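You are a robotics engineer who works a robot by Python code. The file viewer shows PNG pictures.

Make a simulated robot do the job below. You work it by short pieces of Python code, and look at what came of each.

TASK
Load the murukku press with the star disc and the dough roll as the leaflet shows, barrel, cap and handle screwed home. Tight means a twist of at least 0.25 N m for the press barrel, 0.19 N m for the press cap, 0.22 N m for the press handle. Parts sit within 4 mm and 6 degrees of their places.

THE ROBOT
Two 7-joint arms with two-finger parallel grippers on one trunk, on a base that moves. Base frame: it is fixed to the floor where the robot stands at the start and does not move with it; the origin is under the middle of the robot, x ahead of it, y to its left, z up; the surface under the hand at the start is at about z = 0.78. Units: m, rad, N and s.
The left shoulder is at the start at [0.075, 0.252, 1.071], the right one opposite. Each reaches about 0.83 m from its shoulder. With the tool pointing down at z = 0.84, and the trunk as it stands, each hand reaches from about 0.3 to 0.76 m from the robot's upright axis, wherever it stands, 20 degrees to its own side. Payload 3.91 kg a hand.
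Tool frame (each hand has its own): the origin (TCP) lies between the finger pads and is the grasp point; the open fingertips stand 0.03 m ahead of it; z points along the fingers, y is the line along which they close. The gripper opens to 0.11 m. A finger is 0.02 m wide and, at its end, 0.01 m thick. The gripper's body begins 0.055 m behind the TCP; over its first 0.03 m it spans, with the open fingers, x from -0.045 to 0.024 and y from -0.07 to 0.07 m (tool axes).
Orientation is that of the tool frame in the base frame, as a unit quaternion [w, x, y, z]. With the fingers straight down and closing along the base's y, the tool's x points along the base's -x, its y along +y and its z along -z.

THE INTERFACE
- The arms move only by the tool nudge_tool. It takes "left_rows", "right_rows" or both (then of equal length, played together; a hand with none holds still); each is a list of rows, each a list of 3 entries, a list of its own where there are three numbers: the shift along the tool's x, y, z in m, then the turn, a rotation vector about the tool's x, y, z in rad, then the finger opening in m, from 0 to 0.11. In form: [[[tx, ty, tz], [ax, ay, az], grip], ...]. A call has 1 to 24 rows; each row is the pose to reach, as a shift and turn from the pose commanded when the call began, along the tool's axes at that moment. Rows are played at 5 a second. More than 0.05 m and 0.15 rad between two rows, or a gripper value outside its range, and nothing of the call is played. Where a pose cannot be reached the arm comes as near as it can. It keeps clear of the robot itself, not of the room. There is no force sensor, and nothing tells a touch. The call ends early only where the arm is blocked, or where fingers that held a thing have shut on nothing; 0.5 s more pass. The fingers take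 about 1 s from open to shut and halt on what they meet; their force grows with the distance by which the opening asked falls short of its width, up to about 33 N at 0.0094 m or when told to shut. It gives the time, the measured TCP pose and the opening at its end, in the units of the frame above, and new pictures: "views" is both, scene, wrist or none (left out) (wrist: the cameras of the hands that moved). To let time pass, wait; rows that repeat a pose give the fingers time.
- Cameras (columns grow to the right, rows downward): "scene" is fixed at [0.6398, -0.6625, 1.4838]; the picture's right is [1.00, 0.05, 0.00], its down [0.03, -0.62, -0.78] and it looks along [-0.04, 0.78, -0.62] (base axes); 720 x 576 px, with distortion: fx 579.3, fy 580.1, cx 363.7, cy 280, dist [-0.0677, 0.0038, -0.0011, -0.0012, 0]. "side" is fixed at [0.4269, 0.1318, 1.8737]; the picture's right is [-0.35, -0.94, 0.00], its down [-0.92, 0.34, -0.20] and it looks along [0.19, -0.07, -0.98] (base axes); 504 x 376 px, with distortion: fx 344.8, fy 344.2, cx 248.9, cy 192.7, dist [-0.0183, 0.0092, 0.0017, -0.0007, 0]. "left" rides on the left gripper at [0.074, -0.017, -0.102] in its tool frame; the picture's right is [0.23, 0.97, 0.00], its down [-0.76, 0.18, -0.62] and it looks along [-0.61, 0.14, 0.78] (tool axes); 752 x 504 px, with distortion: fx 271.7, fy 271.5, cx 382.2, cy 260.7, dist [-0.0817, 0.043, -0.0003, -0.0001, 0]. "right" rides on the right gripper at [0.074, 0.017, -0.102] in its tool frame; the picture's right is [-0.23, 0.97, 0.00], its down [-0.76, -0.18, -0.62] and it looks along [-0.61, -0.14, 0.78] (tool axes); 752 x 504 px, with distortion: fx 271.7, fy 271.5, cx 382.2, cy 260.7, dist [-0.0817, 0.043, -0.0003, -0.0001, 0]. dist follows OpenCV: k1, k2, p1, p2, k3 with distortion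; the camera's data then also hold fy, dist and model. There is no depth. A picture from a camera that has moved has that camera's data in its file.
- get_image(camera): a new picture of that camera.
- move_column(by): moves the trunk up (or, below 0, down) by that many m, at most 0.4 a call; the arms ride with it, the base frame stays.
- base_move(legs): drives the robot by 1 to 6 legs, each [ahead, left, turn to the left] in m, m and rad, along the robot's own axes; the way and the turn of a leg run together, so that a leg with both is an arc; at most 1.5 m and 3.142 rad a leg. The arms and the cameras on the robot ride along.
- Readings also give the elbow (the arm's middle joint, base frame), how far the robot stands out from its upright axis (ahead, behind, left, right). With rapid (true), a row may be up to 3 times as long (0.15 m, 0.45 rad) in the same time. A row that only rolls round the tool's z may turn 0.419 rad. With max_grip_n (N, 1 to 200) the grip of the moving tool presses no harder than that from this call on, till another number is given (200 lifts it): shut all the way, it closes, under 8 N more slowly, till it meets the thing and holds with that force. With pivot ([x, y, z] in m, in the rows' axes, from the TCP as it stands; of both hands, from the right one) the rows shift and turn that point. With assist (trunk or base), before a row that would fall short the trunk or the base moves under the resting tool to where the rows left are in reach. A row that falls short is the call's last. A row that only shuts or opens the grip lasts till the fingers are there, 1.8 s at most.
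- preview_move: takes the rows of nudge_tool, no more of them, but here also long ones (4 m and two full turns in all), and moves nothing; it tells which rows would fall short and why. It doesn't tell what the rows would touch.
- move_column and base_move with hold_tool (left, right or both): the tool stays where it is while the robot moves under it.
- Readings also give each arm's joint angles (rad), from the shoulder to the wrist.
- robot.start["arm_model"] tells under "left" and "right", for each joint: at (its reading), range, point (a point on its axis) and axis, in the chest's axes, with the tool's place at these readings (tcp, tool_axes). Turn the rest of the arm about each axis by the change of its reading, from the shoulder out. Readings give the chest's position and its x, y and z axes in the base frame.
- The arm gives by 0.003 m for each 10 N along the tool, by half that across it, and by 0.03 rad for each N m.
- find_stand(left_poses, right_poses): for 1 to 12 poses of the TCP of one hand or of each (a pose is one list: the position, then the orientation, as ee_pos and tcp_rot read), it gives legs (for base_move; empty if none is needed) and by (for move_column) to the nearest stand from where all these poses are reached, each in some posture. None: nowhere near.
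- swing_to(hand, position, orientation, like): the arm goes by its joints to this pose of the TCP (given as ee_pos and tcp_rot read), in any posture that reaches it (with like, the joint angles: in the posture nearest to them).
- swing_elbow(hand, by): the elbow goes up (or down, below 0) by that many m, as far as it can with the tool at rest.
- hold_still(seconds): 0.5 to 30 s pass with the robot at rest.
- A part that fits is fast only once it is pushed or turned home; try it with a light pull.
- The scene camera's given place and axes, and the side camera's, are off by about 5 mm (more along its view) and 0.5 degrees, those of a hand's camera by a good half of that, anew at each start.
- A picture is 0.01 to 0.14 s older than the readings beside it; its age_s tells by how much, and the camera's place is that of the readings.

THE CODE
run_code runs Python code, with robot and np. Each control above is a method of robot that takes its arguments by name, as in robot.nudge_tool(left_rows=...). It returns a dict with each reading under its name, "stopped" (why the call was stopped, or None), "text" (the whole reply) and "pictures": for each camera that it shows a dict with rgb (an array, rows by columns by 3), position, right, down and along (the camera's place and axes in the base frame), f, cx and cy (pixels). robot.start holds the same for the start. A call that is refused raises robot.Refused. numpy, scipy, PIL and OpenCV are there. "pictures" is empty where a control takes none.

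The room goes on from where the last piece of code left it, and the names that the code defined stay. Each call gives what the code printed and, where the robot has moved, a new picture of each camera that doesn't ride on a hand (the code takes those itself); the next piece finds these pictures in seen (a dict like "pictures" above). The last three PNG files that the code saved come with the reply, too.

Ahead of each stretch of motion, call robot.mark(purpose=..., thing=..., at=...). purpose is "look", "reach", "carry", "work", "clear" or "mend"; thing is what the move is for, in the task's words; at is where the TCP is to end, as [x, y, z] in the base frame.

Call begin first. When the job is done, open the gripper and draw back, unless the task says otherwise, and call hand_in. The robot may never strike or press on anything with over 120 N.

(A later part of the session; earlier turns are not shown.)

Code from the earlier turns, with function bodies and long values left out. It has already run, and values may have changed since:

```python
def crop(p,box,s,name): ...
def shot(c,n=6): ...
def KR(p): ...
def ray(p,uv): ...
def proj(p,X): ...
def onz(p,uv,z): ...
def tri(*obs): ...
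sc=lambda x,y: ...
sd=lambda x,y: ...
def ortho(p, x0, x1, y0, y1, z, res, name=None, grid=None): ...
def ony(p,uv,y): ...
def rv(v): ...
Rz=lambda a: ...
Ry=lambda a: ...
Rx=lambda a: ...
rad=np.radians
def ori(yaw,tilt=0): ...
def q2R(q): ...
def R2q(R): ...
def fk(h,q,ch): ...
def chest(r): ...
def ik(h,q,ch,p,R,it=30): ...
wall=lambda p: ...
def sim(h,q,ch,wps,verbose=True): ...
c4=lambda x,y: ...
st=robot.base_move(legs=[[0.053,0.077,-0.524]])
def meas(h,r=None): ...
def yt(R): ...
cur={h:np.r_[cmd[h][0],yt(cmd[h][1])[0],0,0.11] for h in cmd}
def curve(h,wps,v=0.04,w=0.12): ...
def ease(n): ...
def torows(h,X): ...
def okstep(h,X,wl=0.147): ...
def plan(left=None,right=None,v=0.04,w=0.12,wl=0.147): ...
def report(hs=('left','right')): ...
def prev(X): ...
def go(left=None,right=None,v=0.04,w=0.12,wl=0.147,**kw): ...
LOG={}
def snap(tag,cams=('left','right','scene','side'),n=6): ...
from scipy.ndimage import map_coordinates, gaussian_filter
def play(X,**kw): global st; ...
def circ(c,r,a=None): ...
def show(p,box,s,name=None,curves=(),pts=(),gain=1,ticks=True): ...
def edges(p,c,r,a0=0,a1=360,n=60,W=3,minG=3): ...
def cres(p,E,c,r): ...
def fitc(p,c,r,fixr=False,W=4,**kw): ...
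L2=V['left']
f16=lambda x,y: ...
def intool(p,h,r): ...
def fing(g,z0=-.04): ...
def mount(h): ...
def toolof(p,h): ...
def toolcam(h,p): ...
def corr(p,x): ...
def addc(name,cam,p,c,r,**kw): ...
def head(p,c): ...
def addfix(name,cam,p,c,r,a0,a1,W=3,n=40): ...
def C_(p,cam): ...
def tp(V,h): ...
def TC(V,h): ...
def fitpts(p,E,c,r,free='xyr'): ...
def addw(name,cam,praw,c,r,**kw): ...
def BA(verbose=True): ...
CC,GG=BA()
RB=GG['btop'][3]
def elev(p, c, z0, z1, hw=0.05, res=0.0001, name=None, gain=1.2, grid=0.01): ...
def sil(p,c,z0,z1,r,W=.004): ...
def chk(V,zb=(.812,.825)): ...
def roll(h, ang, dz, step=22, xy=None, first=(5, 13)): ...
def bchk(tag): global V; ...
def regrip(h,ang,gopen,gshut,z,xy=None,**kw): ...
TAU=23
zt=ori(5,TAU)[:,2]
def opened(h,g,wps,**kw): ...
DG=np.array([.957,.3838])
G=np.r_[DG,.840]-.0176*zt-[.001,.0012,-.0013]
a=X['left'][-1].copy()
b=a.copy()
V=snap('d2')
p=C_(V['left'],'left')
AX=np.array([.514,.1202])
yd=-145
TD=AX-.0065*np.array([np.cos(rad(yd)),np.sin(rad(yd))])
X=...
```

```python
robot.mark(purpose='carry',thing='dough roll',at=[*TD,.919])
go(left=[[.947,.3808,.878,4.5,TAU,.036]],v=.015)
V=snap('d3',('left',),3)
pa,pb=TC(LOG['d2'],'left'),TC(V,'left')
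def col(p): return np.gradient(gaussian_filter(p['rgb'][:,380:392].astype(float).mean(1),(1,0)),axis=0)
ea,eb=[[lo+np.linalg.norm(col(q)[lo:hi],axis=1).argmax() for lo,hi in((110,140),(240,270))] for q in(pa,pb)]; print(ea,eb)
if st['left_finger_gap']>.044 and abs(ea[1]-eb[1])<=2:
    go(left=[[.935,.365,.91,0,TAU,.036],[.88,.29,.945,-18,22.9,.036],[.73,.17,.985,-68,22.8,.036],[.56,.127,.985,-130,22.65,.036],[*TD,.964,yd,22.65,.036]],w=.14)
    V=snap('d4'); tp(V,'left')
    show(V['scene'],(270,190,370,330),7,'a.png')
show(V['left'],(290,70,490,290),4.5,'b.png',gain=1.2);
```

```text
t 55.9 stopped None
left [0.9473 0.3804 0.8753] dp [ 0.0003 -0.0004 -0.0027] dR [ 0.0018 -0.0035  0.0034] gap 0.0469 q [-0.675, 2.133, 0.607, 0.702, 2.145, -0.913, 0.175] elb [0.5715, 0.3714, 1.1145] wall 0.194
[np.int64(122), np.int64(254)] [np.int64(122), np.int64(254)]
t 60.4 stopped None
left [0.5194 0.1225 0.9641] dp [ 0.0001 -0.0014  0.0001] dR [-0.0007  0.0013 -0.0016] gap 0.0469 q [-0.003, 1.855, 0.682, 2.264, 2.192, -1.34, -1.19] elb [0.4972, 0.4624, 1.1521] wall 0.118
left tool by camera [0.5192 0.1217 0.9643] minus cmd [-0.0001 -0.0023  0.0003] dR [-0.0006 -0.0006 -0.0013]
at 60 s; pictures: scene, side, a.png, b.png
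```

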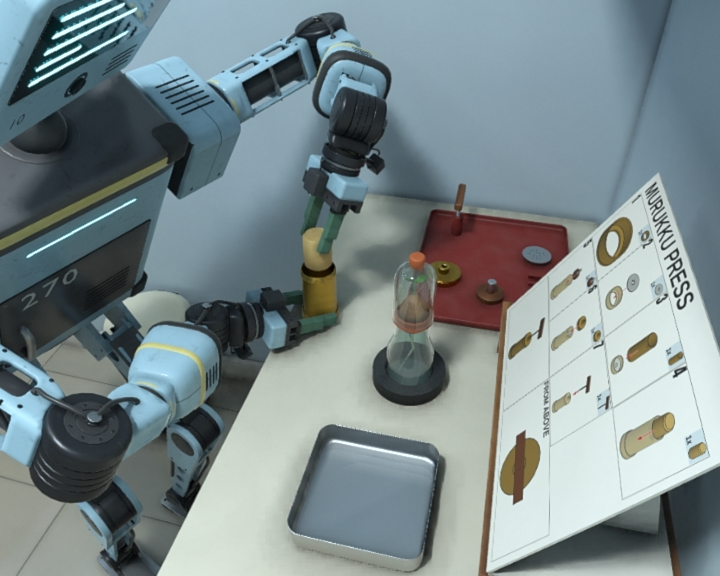

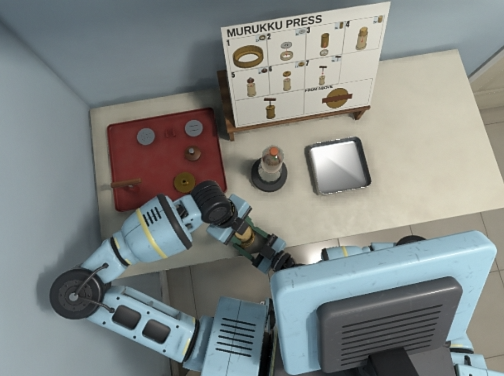

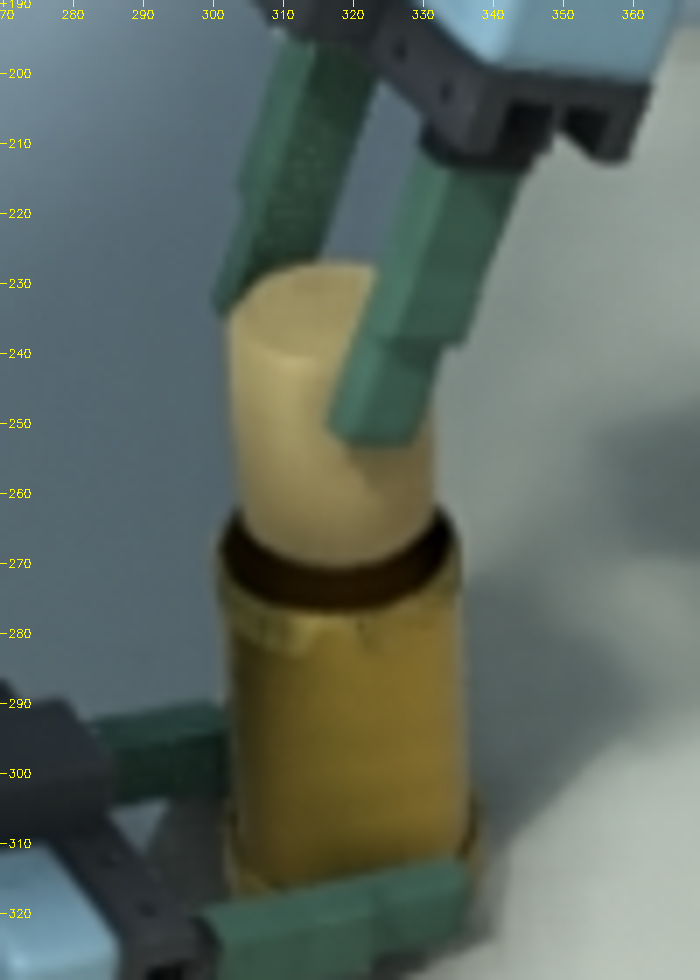

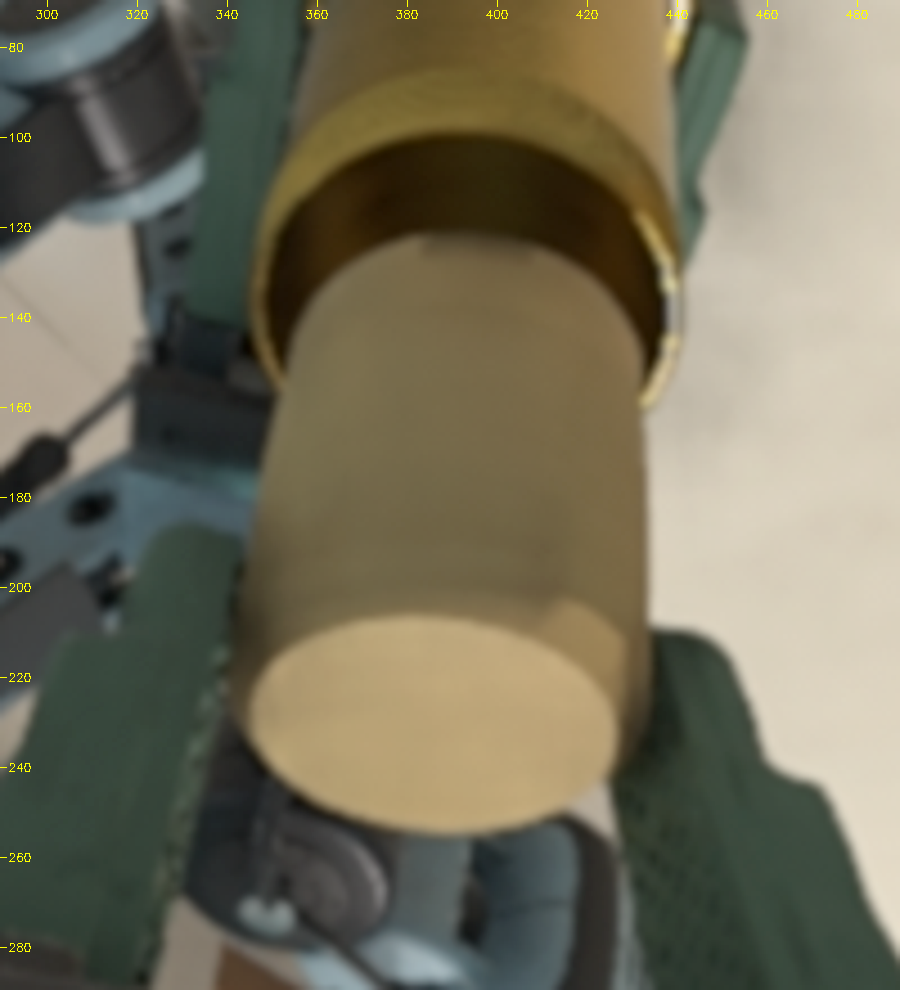

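```python
p=C_(V['left'],'left'); hd=head(p,AX)
c,r,E,e=fitc(p,[*AX,.885],RB,W=4,a0=hd+100,a1=hd+260); print('barrel',c,r,e)
print(fitc(p,c,RB,fixr=True,W=2,a0=hd+80,a1=hd+280)[0])
c2,r2,E2,e=fitc(p,[*AX,.9525],.020,W=5); print('dough top',c2,r2,e)
p2=C_(LOG['d2']['left'],'left'); print(fitc(p2,[.958,.384,.843],.020,W=4)[:2])
elev(C_(V['scene'],'scene'),AX,.84,.98,.05,.00015,'a.png'); show(p,(290,70,490,290),4.5,'b.png',[circ(c,r),circ(c2,r2),circ(c2-[0,0,.055],.023)]);
```

```text
barrel [0.5142 0.1197 0.885 ] 0.027636629521989538 0.11272552067646724
[0.513  0.1184 0.8827]
dough top [0.5131 0.1169 0.9525] 0.020511917915216882 0.10220936038316522
(array([0.959 , 0.3844, 0.843 ]), np.float64(0.02007140317627934))
at 60 s; pictures: a.png, b.png
```

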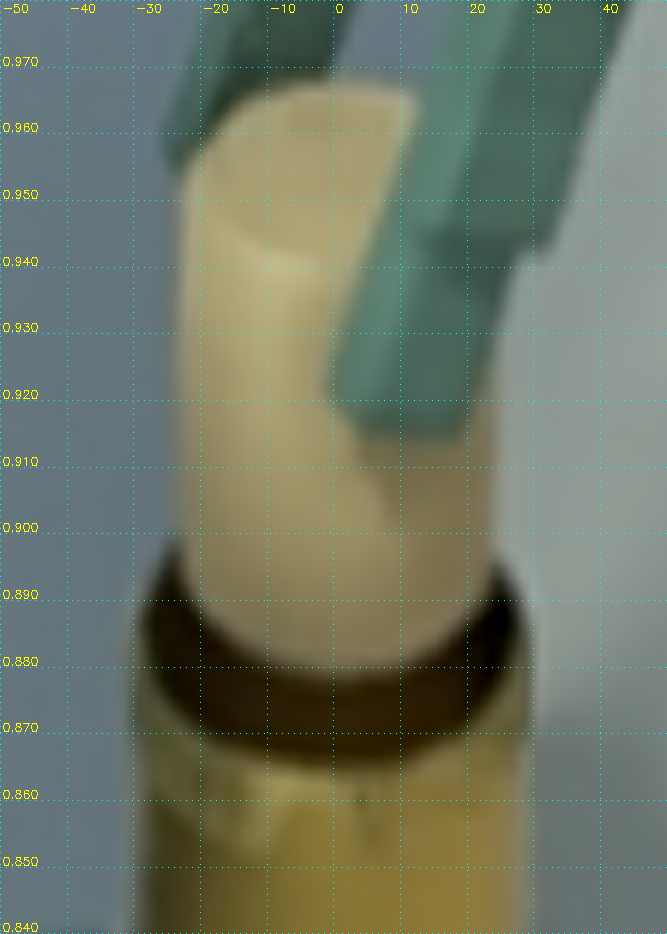

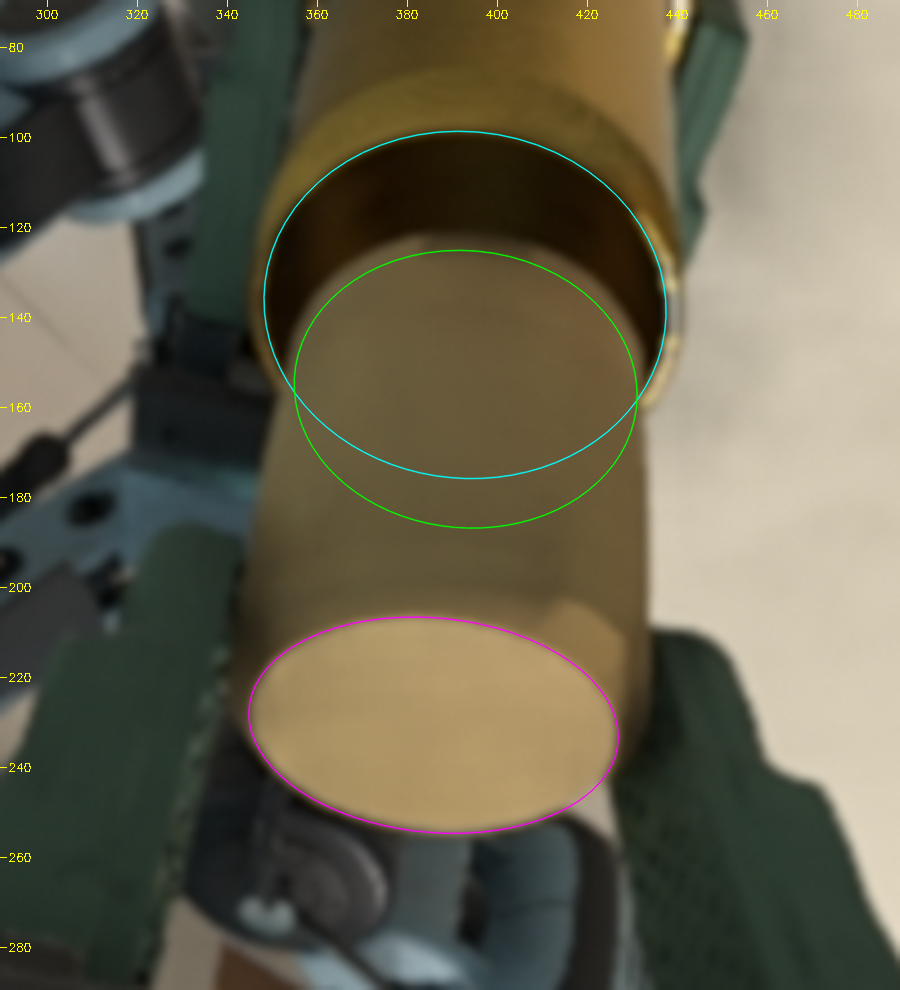

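```python
TD=TD+[.0003,.0018]
go(left=[[*TD,.955,yd,22.65,.036],[*TD,.9185,yd,22.65,.036]],v=.015)
V=snap('d5'); tp(V,'left'); tp(V,'right')
show(V['scene'],(270,190,370,330),7,'a.png');show(V['left'],(290,100,490,320),4.5,'b.png',gain=1.2);
```

```text
t 61.6 stopped None
left [0.5195 0.1244 0.9182] dp [-0.0001 -0.0013 -0.0003] dR [-0.0003  0.0014  0.0003] gap 0.0469 q [-0.089, 1.848, 0.618, 2.283, 2.089, -1.237, -1.215] elb [0.5048, 0.4594, 1.1425] wall 0.119
left tool by camera [0.5215 0.1233 0.9185] minus cmd [ 0.0018 -0.0024  0.    ] dR [-0.0006  0.0007  0.0007]
right tool by camera [0.4977 0.1102 0.8006] minus cmd [-0.0002  0.0009  0.0021] dR [-0.0043  0.0031 -0.0047]
at 62 s; pictures: scene, side, a.png, b.png
```

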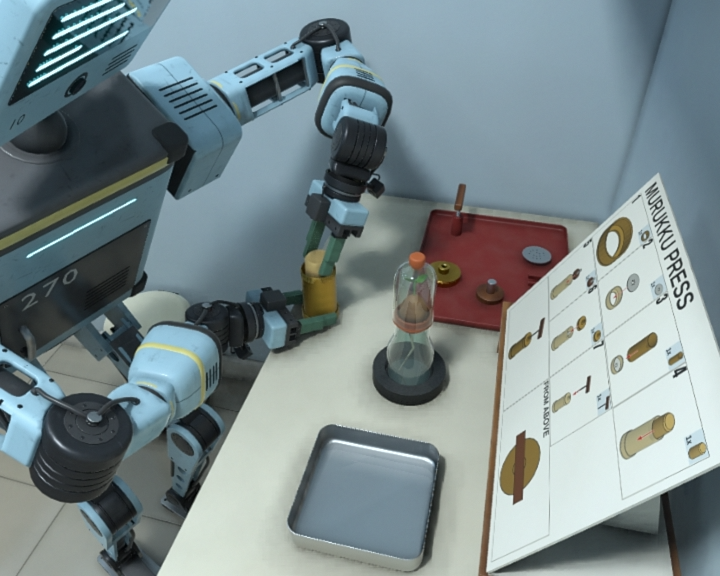

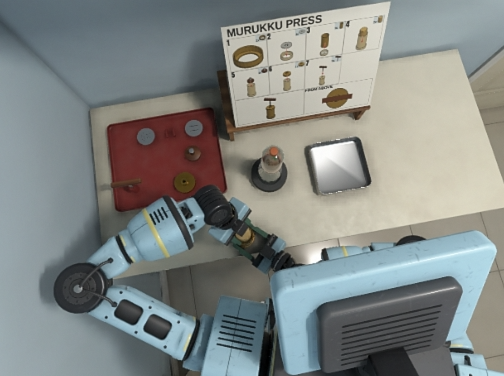

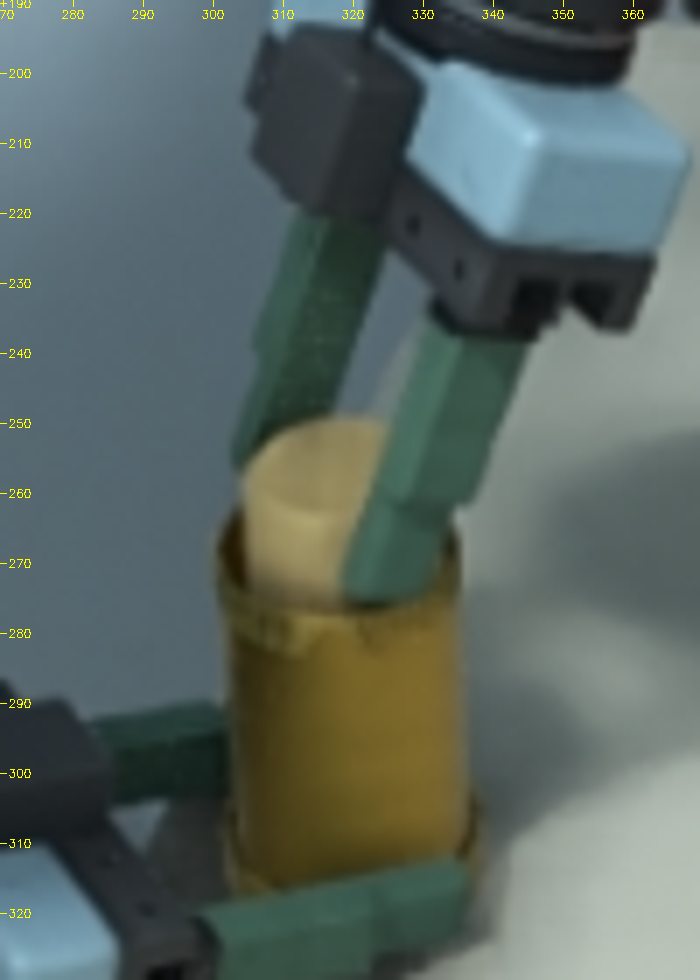

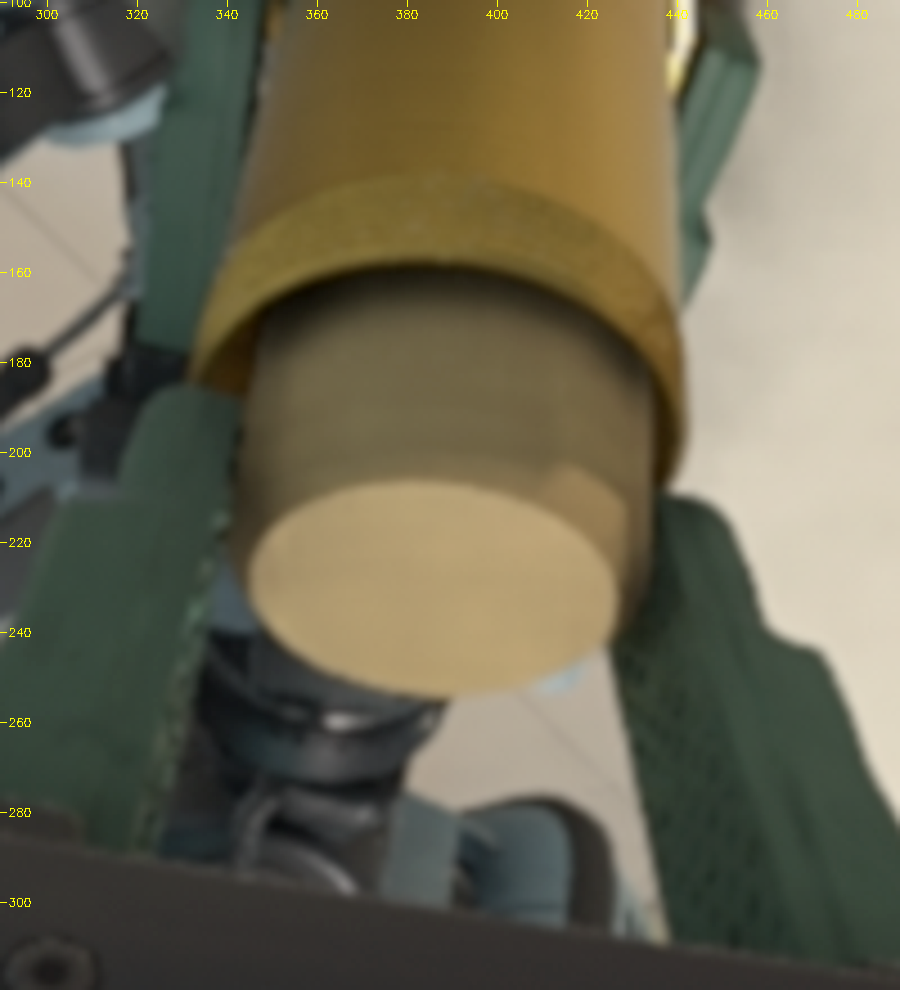

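```python
robot.mark(purpose='clear',thing='dough roll',at=[*TD,.9185])
a=cur['left'].copy(); a[5]=.056; play({'left':a[None]})
V=snap('d6',('left','scene'),4)
show(V['scene'],(270,190,370,330),6,'a.png');show(V['left'],(290,100,490,320),4,'b.png',gain=1.3)
p=C_(L2,'left'); PC=GG['ptop'][:2]; hd=head(p,PC)
E=np.array([(177.5,183),(183,168),(200,159.5),(222,163),(242,177),(253.5,197),(254,213),(240,226),(222,226.5),(182,200)],float)
print(fitpts(p,E,[*PC,.793],.026,'zr'))
X=plan(left=[[.535,.127,.945,-138,21,.052],[.70,.16,.925,-98,9,.042],[.812,.181,.88,-65,1,.036],[.8245,.1825,.860,-60,0,.036]],w=.14); prev(X)
sim('left',st['left_joint angles'],chest(st),[(str(i),x[:3],ori(*x[3:5])) for i,x in enumerate(X['left'])][1::2]);
```

```text
t 62.2 stopped None
left [0.5194 0.1243 0.9181] dp [-0.0002 -0.0014 -0.0004] dR [-0.0003  0.0014  0.0003] gap 0.0562 q [-0.091, 1.848, 0.618, 2.283, 2.087, -1.237, -1.215] elb [0.5048, 0.4594, 1.1425] wall 0.119
(array([0.8256, 0.183 , 0.7938]), np.float64(0.02634458678632588), array([ 0.2,  1.6,  1.1,  0.2, -0.2, -0.5, -1.5, -0.7,  0.2, -1. ]))
13 rows: every row is in reach
1        [-0.01  1.83  0.63  2.25  2.09 -1.29 -1.07] elb [0.5  0.47 1.15] wall 0.113 err 0.000
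3        [-0.01  1.85  0.59  2.12  2.01 -1.28 -0.92] elb [0.5  0.46 1.15] wall 0.113 err 0.000
5        [-0.07  1.94  0.56  1.93  1.97 -1.24 -0.8 ] elb [0.51 0.44 1.17] wall 0.120 err 0.000
7        [-0.16  2.05  0.54  1.73  1.98 -1.2  -0.67] elb [0.53 0.42 1.18] wall 0.140 err 0.000
9        [-0.3   2.16  0.54  1.5   2.04 -1.17 -0.55] elb [0.55 0.38 1.18] wall 0.169 err 0.000
11       [-0.47  2.27  0.55  1.27  2.12 -1.16 -0.45] elb [0.57 0.34 1.17] wall 0.204 err 0.000
at 62 s; pictures: scene, side, a.png, b.png
```

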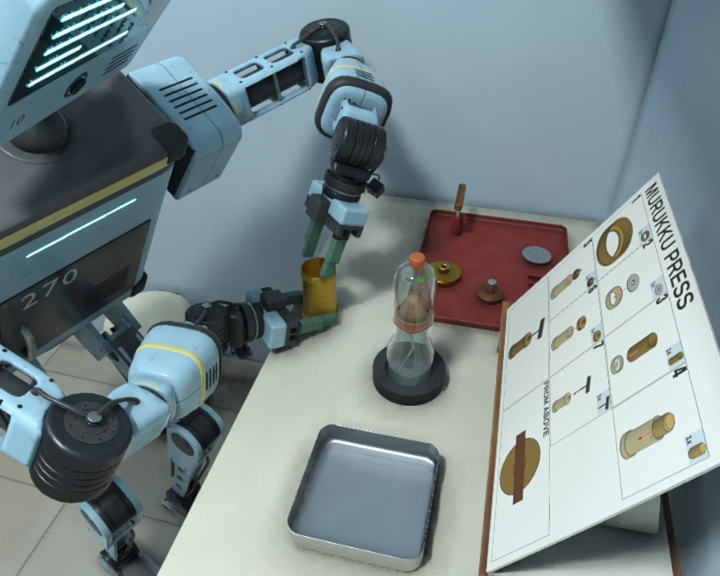

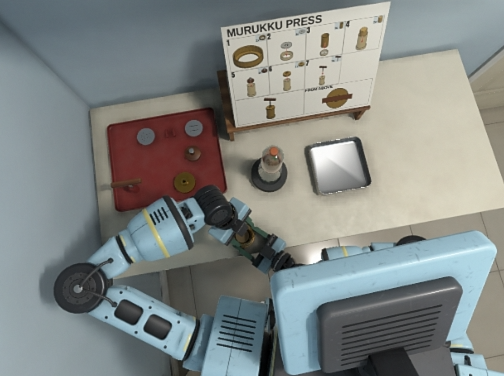

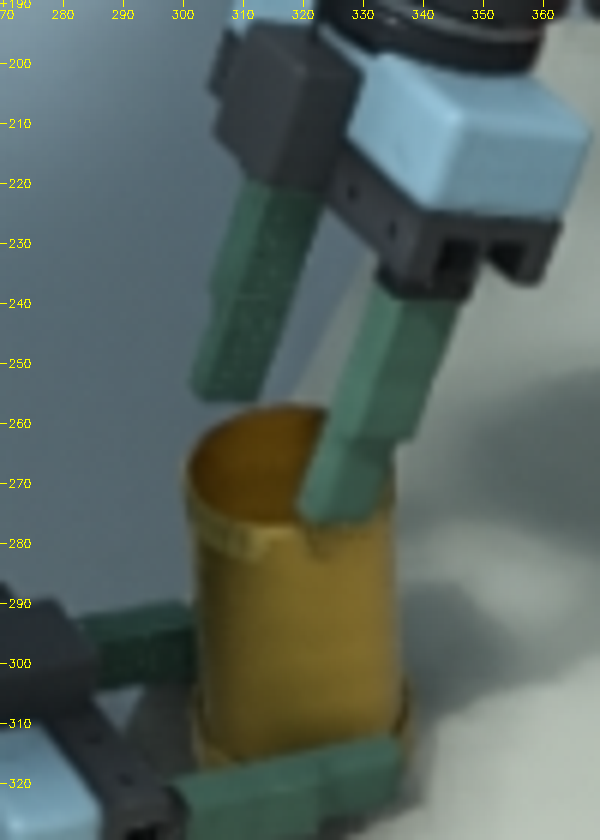

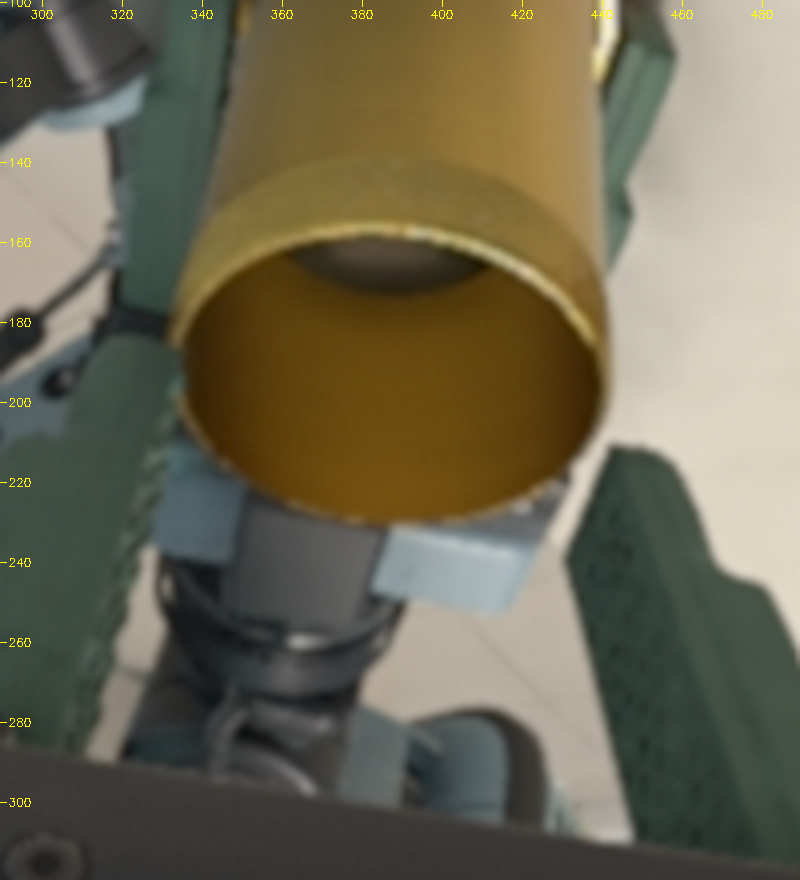

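```python
p=C_(V['left'],'left'); cB,r,E,e=fitc(p,[*AX,.885],RB,fixr=True,W=4); print('barrel',cB,e)
for z in(.838,.843,.848): print(z,np.linalg.norm(onz(p,(388,173),z)[:2]-cB[:2]))
robot.mark(purpose='reach',thing='press piston',at=[.8256,.183,.832])
play(X)
V=snap('p1'); tp(V,'left')
p=C_(V['left'],'left'); c,r,E,e=fitc(p,GG['ptop'][:3],.008,W=4); print(c,r,e)
show(p,(0,0,752,504),1.6,'a.png');show(p,(300,110,470,260),6,'b.png',[circ(c,r),circ([c[0],c[1],.7938],.0263),circ([c[0],c[1],.784],.0263)],gain=1.3); show(V['side'],(220,212,270,262),12,'c.png');
```

```text
barrel [0.514  0.1194 0.8842] 0.22040588715011383
0.838 0.023533357573382735
0.843 0.018896763630894438
0.848 0.014260974543511228
t 65.2 stopped None
left [0.8233 0.1833 0.8581] dp [-0.0012  0.0008 -0.0019] dR [ 0.0003  0.0045 -0.0045] gap 0.0381 q [-0.525, 2.283, 0.574, 1.215, 2.124, -1.159, -0.426] elb [0.5796, 0.3314, 1.1599] wall 0.232
left tool by camera [0.8247 0.1818 0.8571] minus cmd [ 0.0002 -0.0007 -0.0029] dR [ 0.0006  0.0054 -0.0027]
[0.8265 0.1826 0.8188] 0.007961848959336425 0.10054990319009977
at 65 s; pictures: scene, side, a.png, b.png, c.png
```

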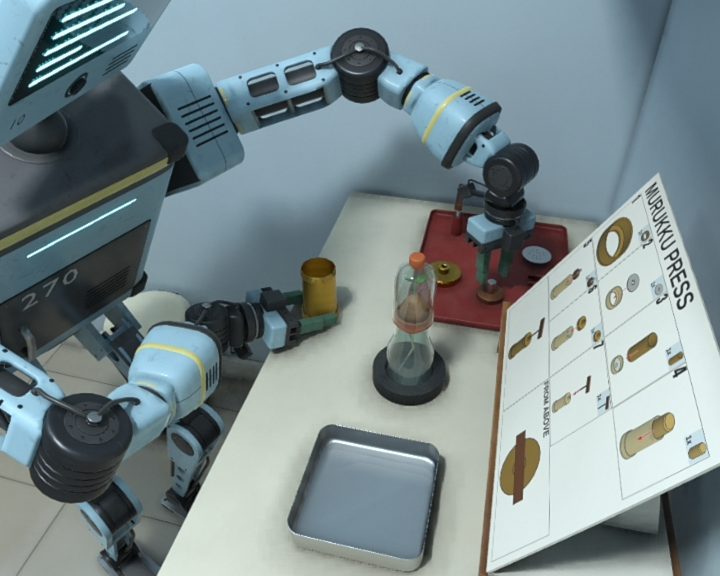

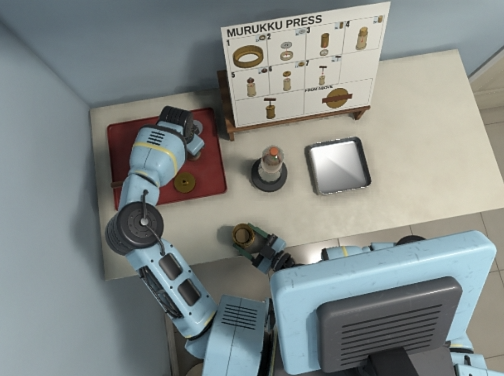

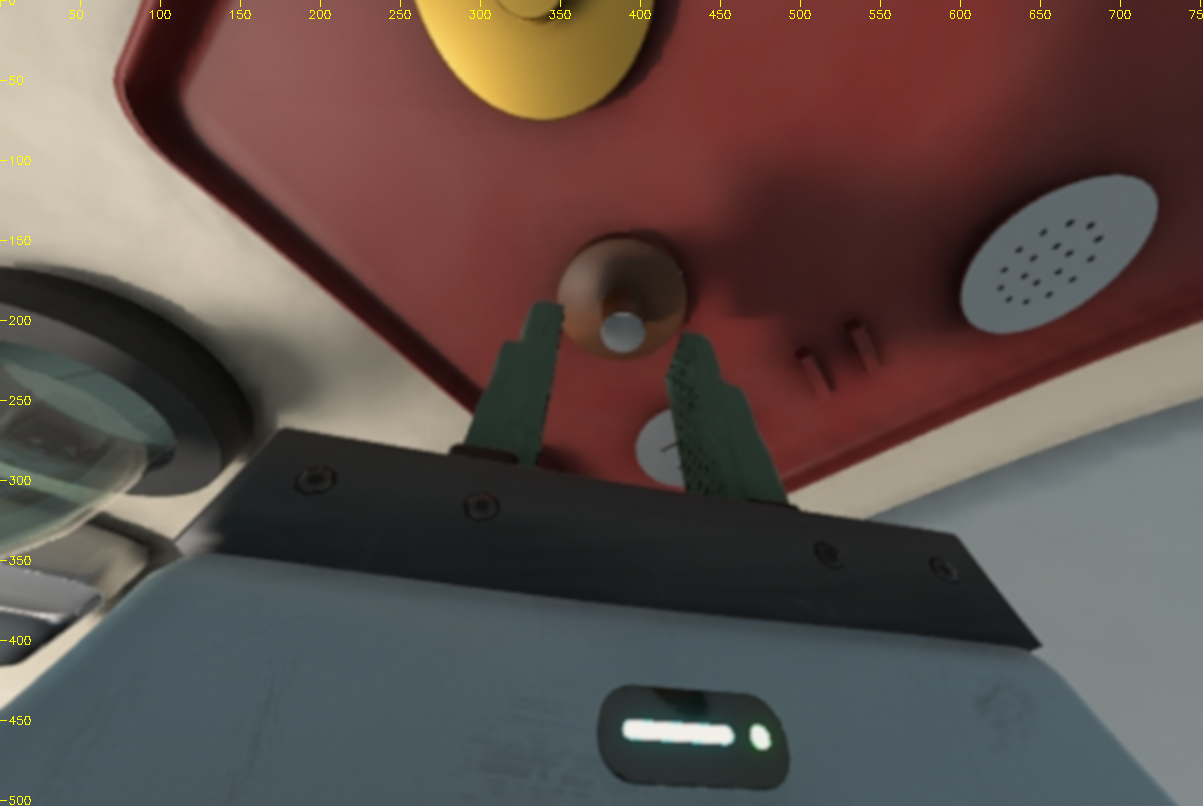

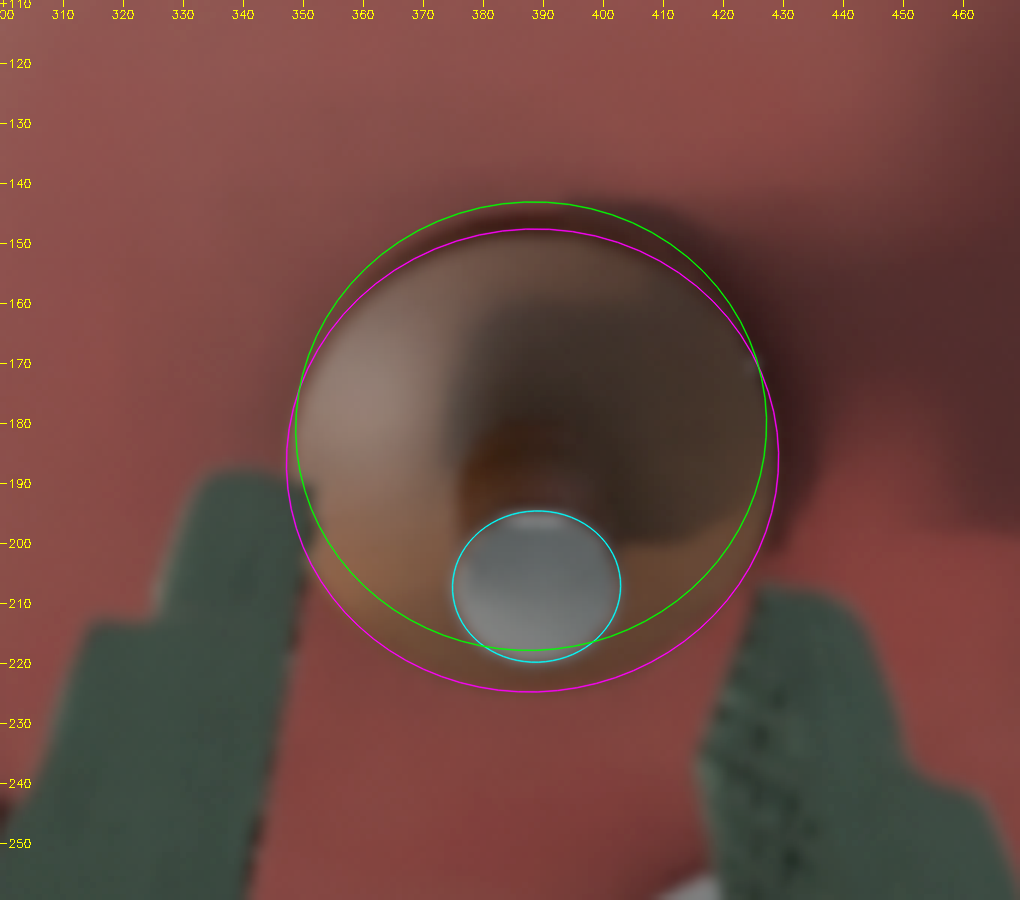

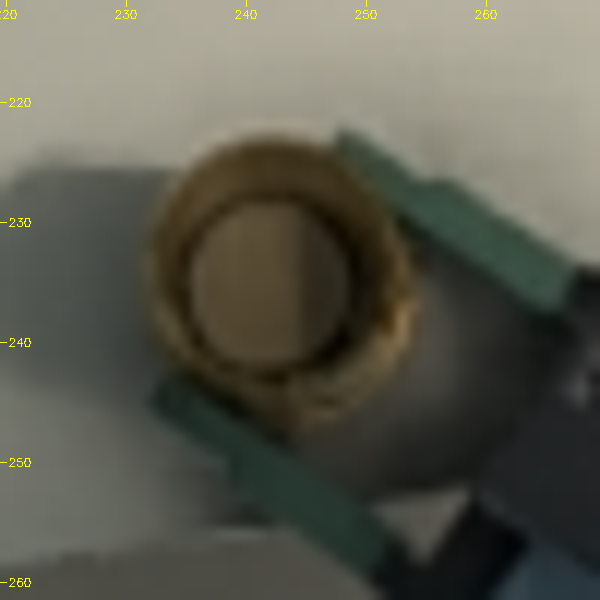

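```python
X=plan(left=[[.8262,.1830,.8350,-60,0.15,.028]],v=.02); a=X['left'][-1].copy(); b=a.copy(); b[5]=.0
X['left']=np.vstack([X['left'],a,b])
play(X,max_grip_n=14)
V=snap('p2',('left',)); tp(V,'left')
p=TC(V,'left'); cp,r,E,e=fitc(p,[0,0,.014],.008,W=5); print(cp,r,e); print(fitc(p,cp,.00796,fixr=True,W=2)[0])
c,r,E,e=fitc(p,[0,0,.040],.0255,W=3); print(c,r,e)
show(p,(300,130,470,280),6,'b.png',[circ(cp,.008),circ(c,r)],gain=1.3)
X=plan(left=[[.822,.181,.87,-60,0.1,0],[.70,.15,.945,-60,0,0],[.55,.126,.962,-60,0,0],[*AX,.943,-60,0,0]]); prev(X)
sim('left',st['left_joint angles'],chest(st),[(str(i),x[:3],ori(*x[3:5])) for i,x in enumerate(X['left'])][1::2]);
```

```text
t 67.1 stopped None
left [0.8259 0.1821 0.8338] dp [-0.0003 -0.0009 -0.0012] dR [-0.0037  0.007  -0.0028] gap 0.0154 q [-0.588, 2.288, 0.586, 1.194, 2.129, -1.114, -0.438] elb [0.579, 0.3251, 1.1439] wall 0.238
left tool by camera [0.8257 0.183  0.8337] minus cmd [-0.0005 -0.     -0.0013] dR [-0.0036  0.0058 -0.003 ]
[ 0.0008 -0.0006  0.014 ] 0.008039748630172469 0.3197478760433662
[ 0.0015 -0.0007  0.0129]
[0.0003 0.0005 0.04  ] 0.02618962873060212 0.2641452511312372
11 rows: every row is in reach
1        [-0.47  2.27  0.57  1.25  2.11 -1.19 -0.4 ] elb [0.57 0.34 1.17] wall 0.230 err 0.000
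3        [-0.22  2.21  0.51  1.57  2.04 -1.24 -0.18] elb [0.54 0.37 1.21] wall 0.201 err 0.000
5        [-0.02  2.17  0.47  1.89  2.   -1.25  0.06] elb [0.52 0.4  1.22] wall 0.178 err 0.000
7        [ 0.12  2.14  0.46  2.17  1.99 -1.25  0.29] elb [0.5  0.41 1.23] wall 0.165 err 0.000
9        [ 0.16  2.17  0.48  2.39  1.98 -1.19  0.5 ] elb [0.49 0.41 1.25] wall 0.165 err 0.000
at 67 s; pictures: scene, side, b.png
```

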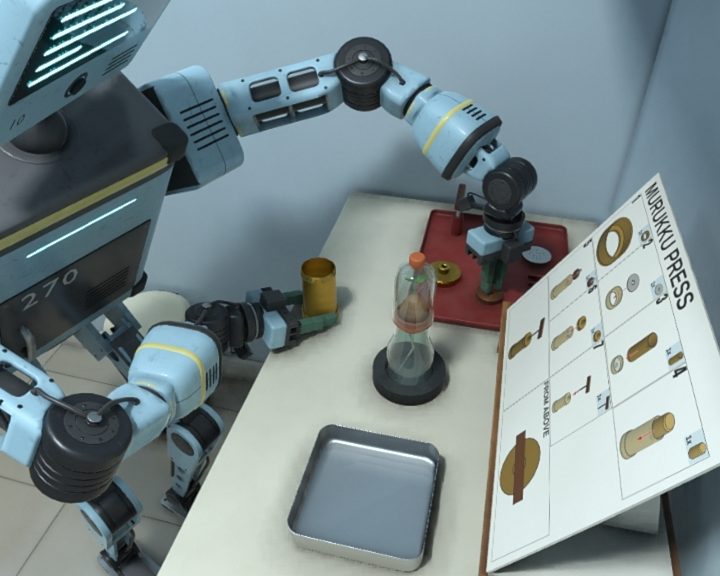

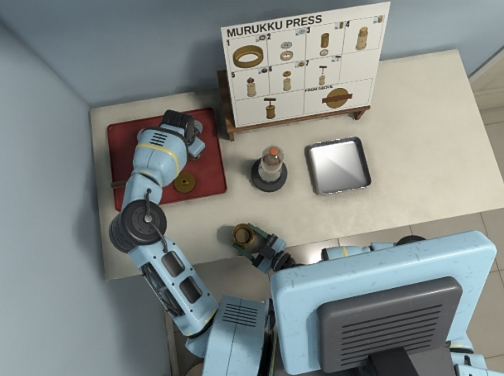

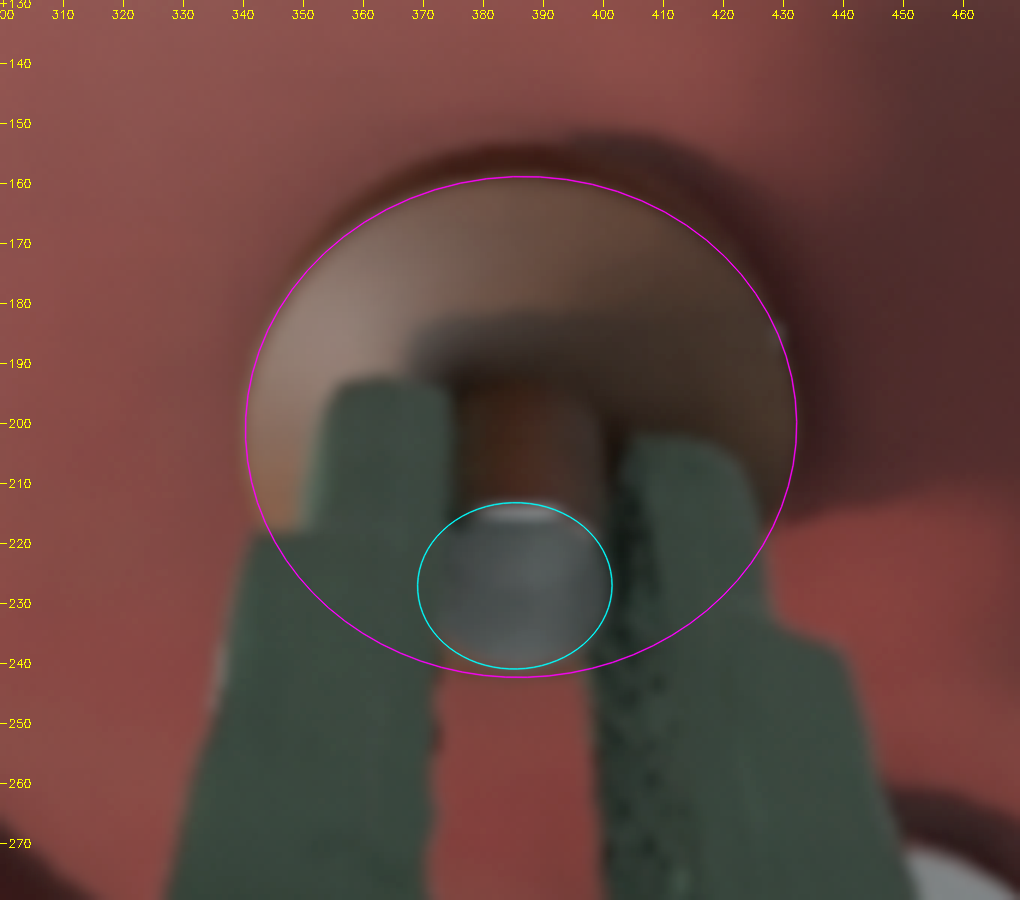

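```python
robot.mark(purpose='carry',thing='press piston',at=[*AX,.8925])
play(X)
V=snap('p3'); tp(V,'left')
p=TC(V,'left')
c,r,E,e=fitc(p,[0,0,.0585],RB,W=3,a0=-80,a1=55); print('barrel',c,r,e)
c2,r2,E,e=fitc(p,[0.0003,0.0003,.040],.026,W=2); print('piston',c2,r2,e)
show(p,(300,110,470,260),6,'b.png',[circ(c,r),circ(c2,r2)],gain=1.3)
elev(C_(V['scene'],'scene'),AX,.84,.95,.05,.00015,'a.png');
```

```text
t 69.7 stopped None
left [0.5137 0.1171 0.9423] dp [-0.0003 -0.0031 -0.0007] dR [ 0.      0.     -0.0028] gap 0.0153 q [0.141, 2.213, 0.478, 2.428, 1.963, -1.131, 0.55] elb [0.4947, 0.4004, 1.2544] wall 0.179
left tool by camera [0.5137 0.1168 0.9415] minus cmd [-0.0003 -0.0034 -0.0015] dR [ 0.0021  0.0027 -0.0031]
barrel [ 0.0043 -0.0022  0.0585] 0.024627853383284097 0.27651527761372785
piston [0.0002 0.0002 0.04  ] 0.026106657790565396 0.18910901750841538
at 70 s; pictures: scene, side, b.png, a.png
```

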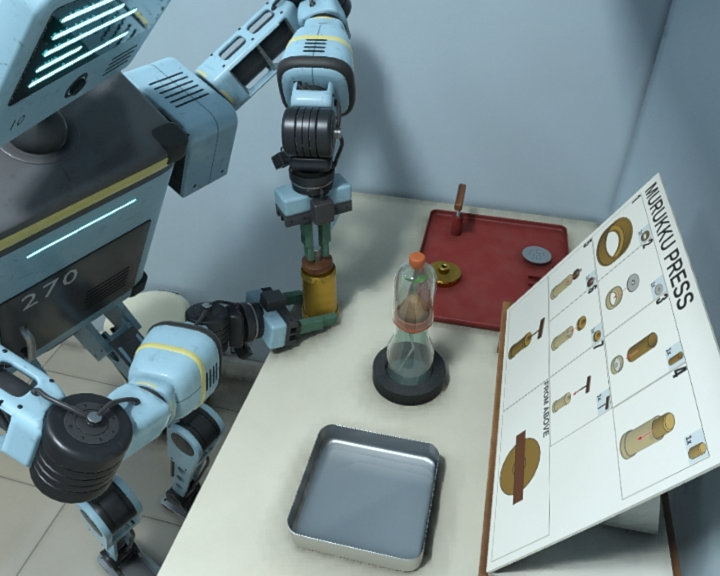

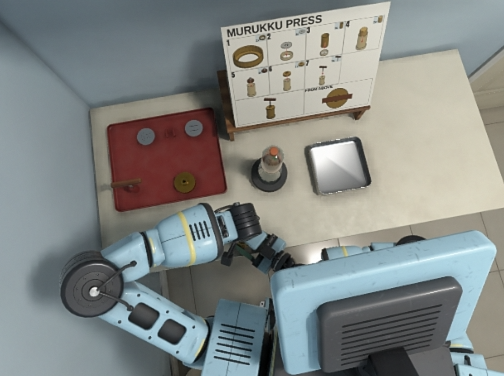

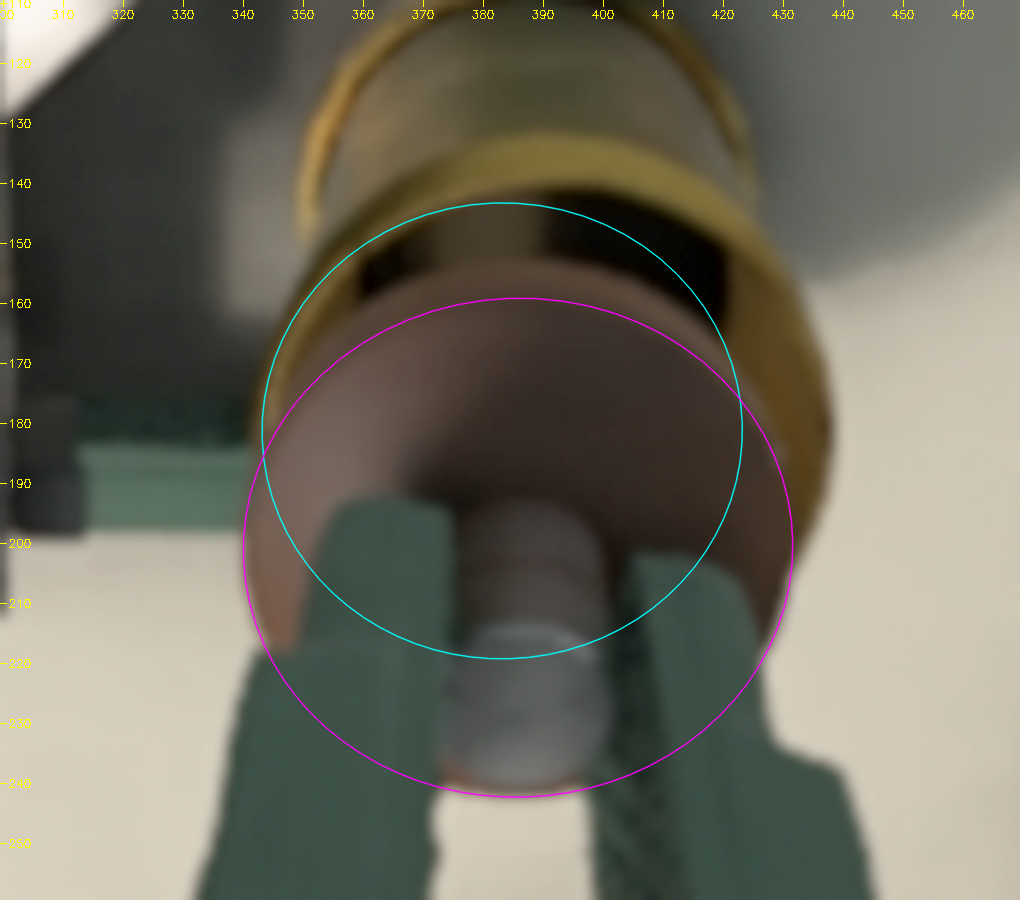

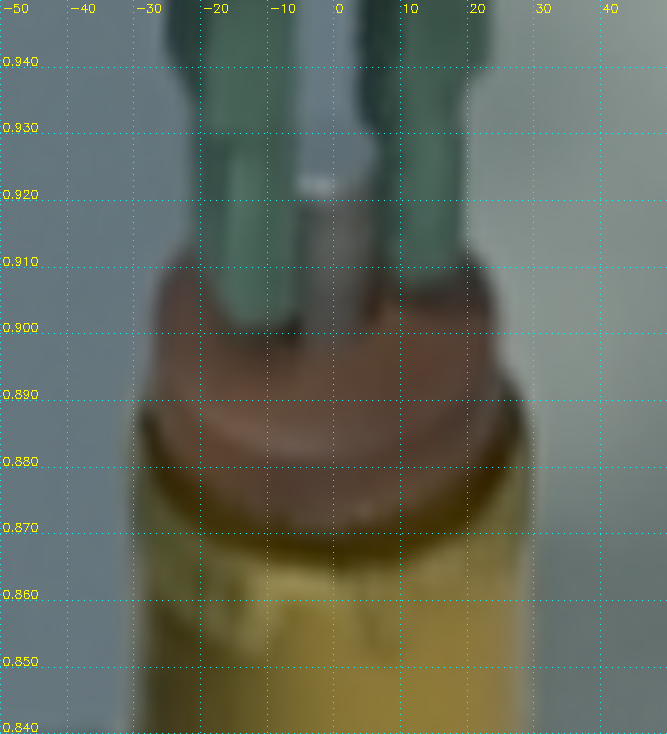

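```python
print(fitpts(p,[(372,145),(382,141.7),(393,140.6),(405,142.5),(418,149)],[0,0,.0575],RB,'xy'))
print(fitpts(p,[(438.3,182),(437,170),(436,195),(433,203),(341.5,183)],[0,0,.0575],.030,'xy'))
print(fitpts(p,[(438.3,182),(437,170),(436,195),(433,203),(341.5,183)],[0,0,.0575],.030,'xyr'))
```

```text
(array([0.0036, 0.0027, 0.0575]), np.float64(0.02806665149396253), array([-0.1, -0. ,  0.1,  0.1, -0.2]))
(array([0.004 , 0.0019, 0.0575]), 0.03, array([-0.2,  0. , -0.4,  0. , -0.7]))
(array([0.0042, 0.0021, 0.0575]), np.float64(0.029753648744327392), array([-0.1,  0.1, -0.2,  0.2, -0. ]))
at 70 s; pictures: none, as the robot has not moved
```

```python
go(left=[[.5138,.1232,.9372,-60,0,0]],v=.012)
V=snap('p4'); tp(V,'left')
p=TC(V,'left')
c,r,E,e=fitc(p,[0,0,.052],RB,W=3,a0=-40,a1=15); print(fitpts(p,E,[0,0,.052],RB,'xy')[0])
show(p,(300,110,470,260),6,'b.png',[circ([0,0,.052],RB),circ([0,0,.052],.030)],gain=1.3)
elev(C_(V['scene'],'scene'),AX,.84,.95,.05,.00015,'a.png');
```

```text
t 70.3 stopped None
left [0.5135 0.1204 0.9376] dp [-0.0003 -0.0028  0.0004] dR [ 0.001   0.0017 -0.0028] gap 0.0153 q [0.14, 2.197, 0.457, 2.436, 1.941, -1.127, 0.55] elb [0.4966, 0.406, 1.2466] wall 0.173
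left tool by camera [0.5157 0.1217 0.9344] minus cmd [ 0.0019 -0.0015 -0.0028] dR [ 0.0003  0.003  -0.0035]
[0.0007 0.0006 0.052 ]
at 70 s; pictures: scene, side, b.png, a.png
```

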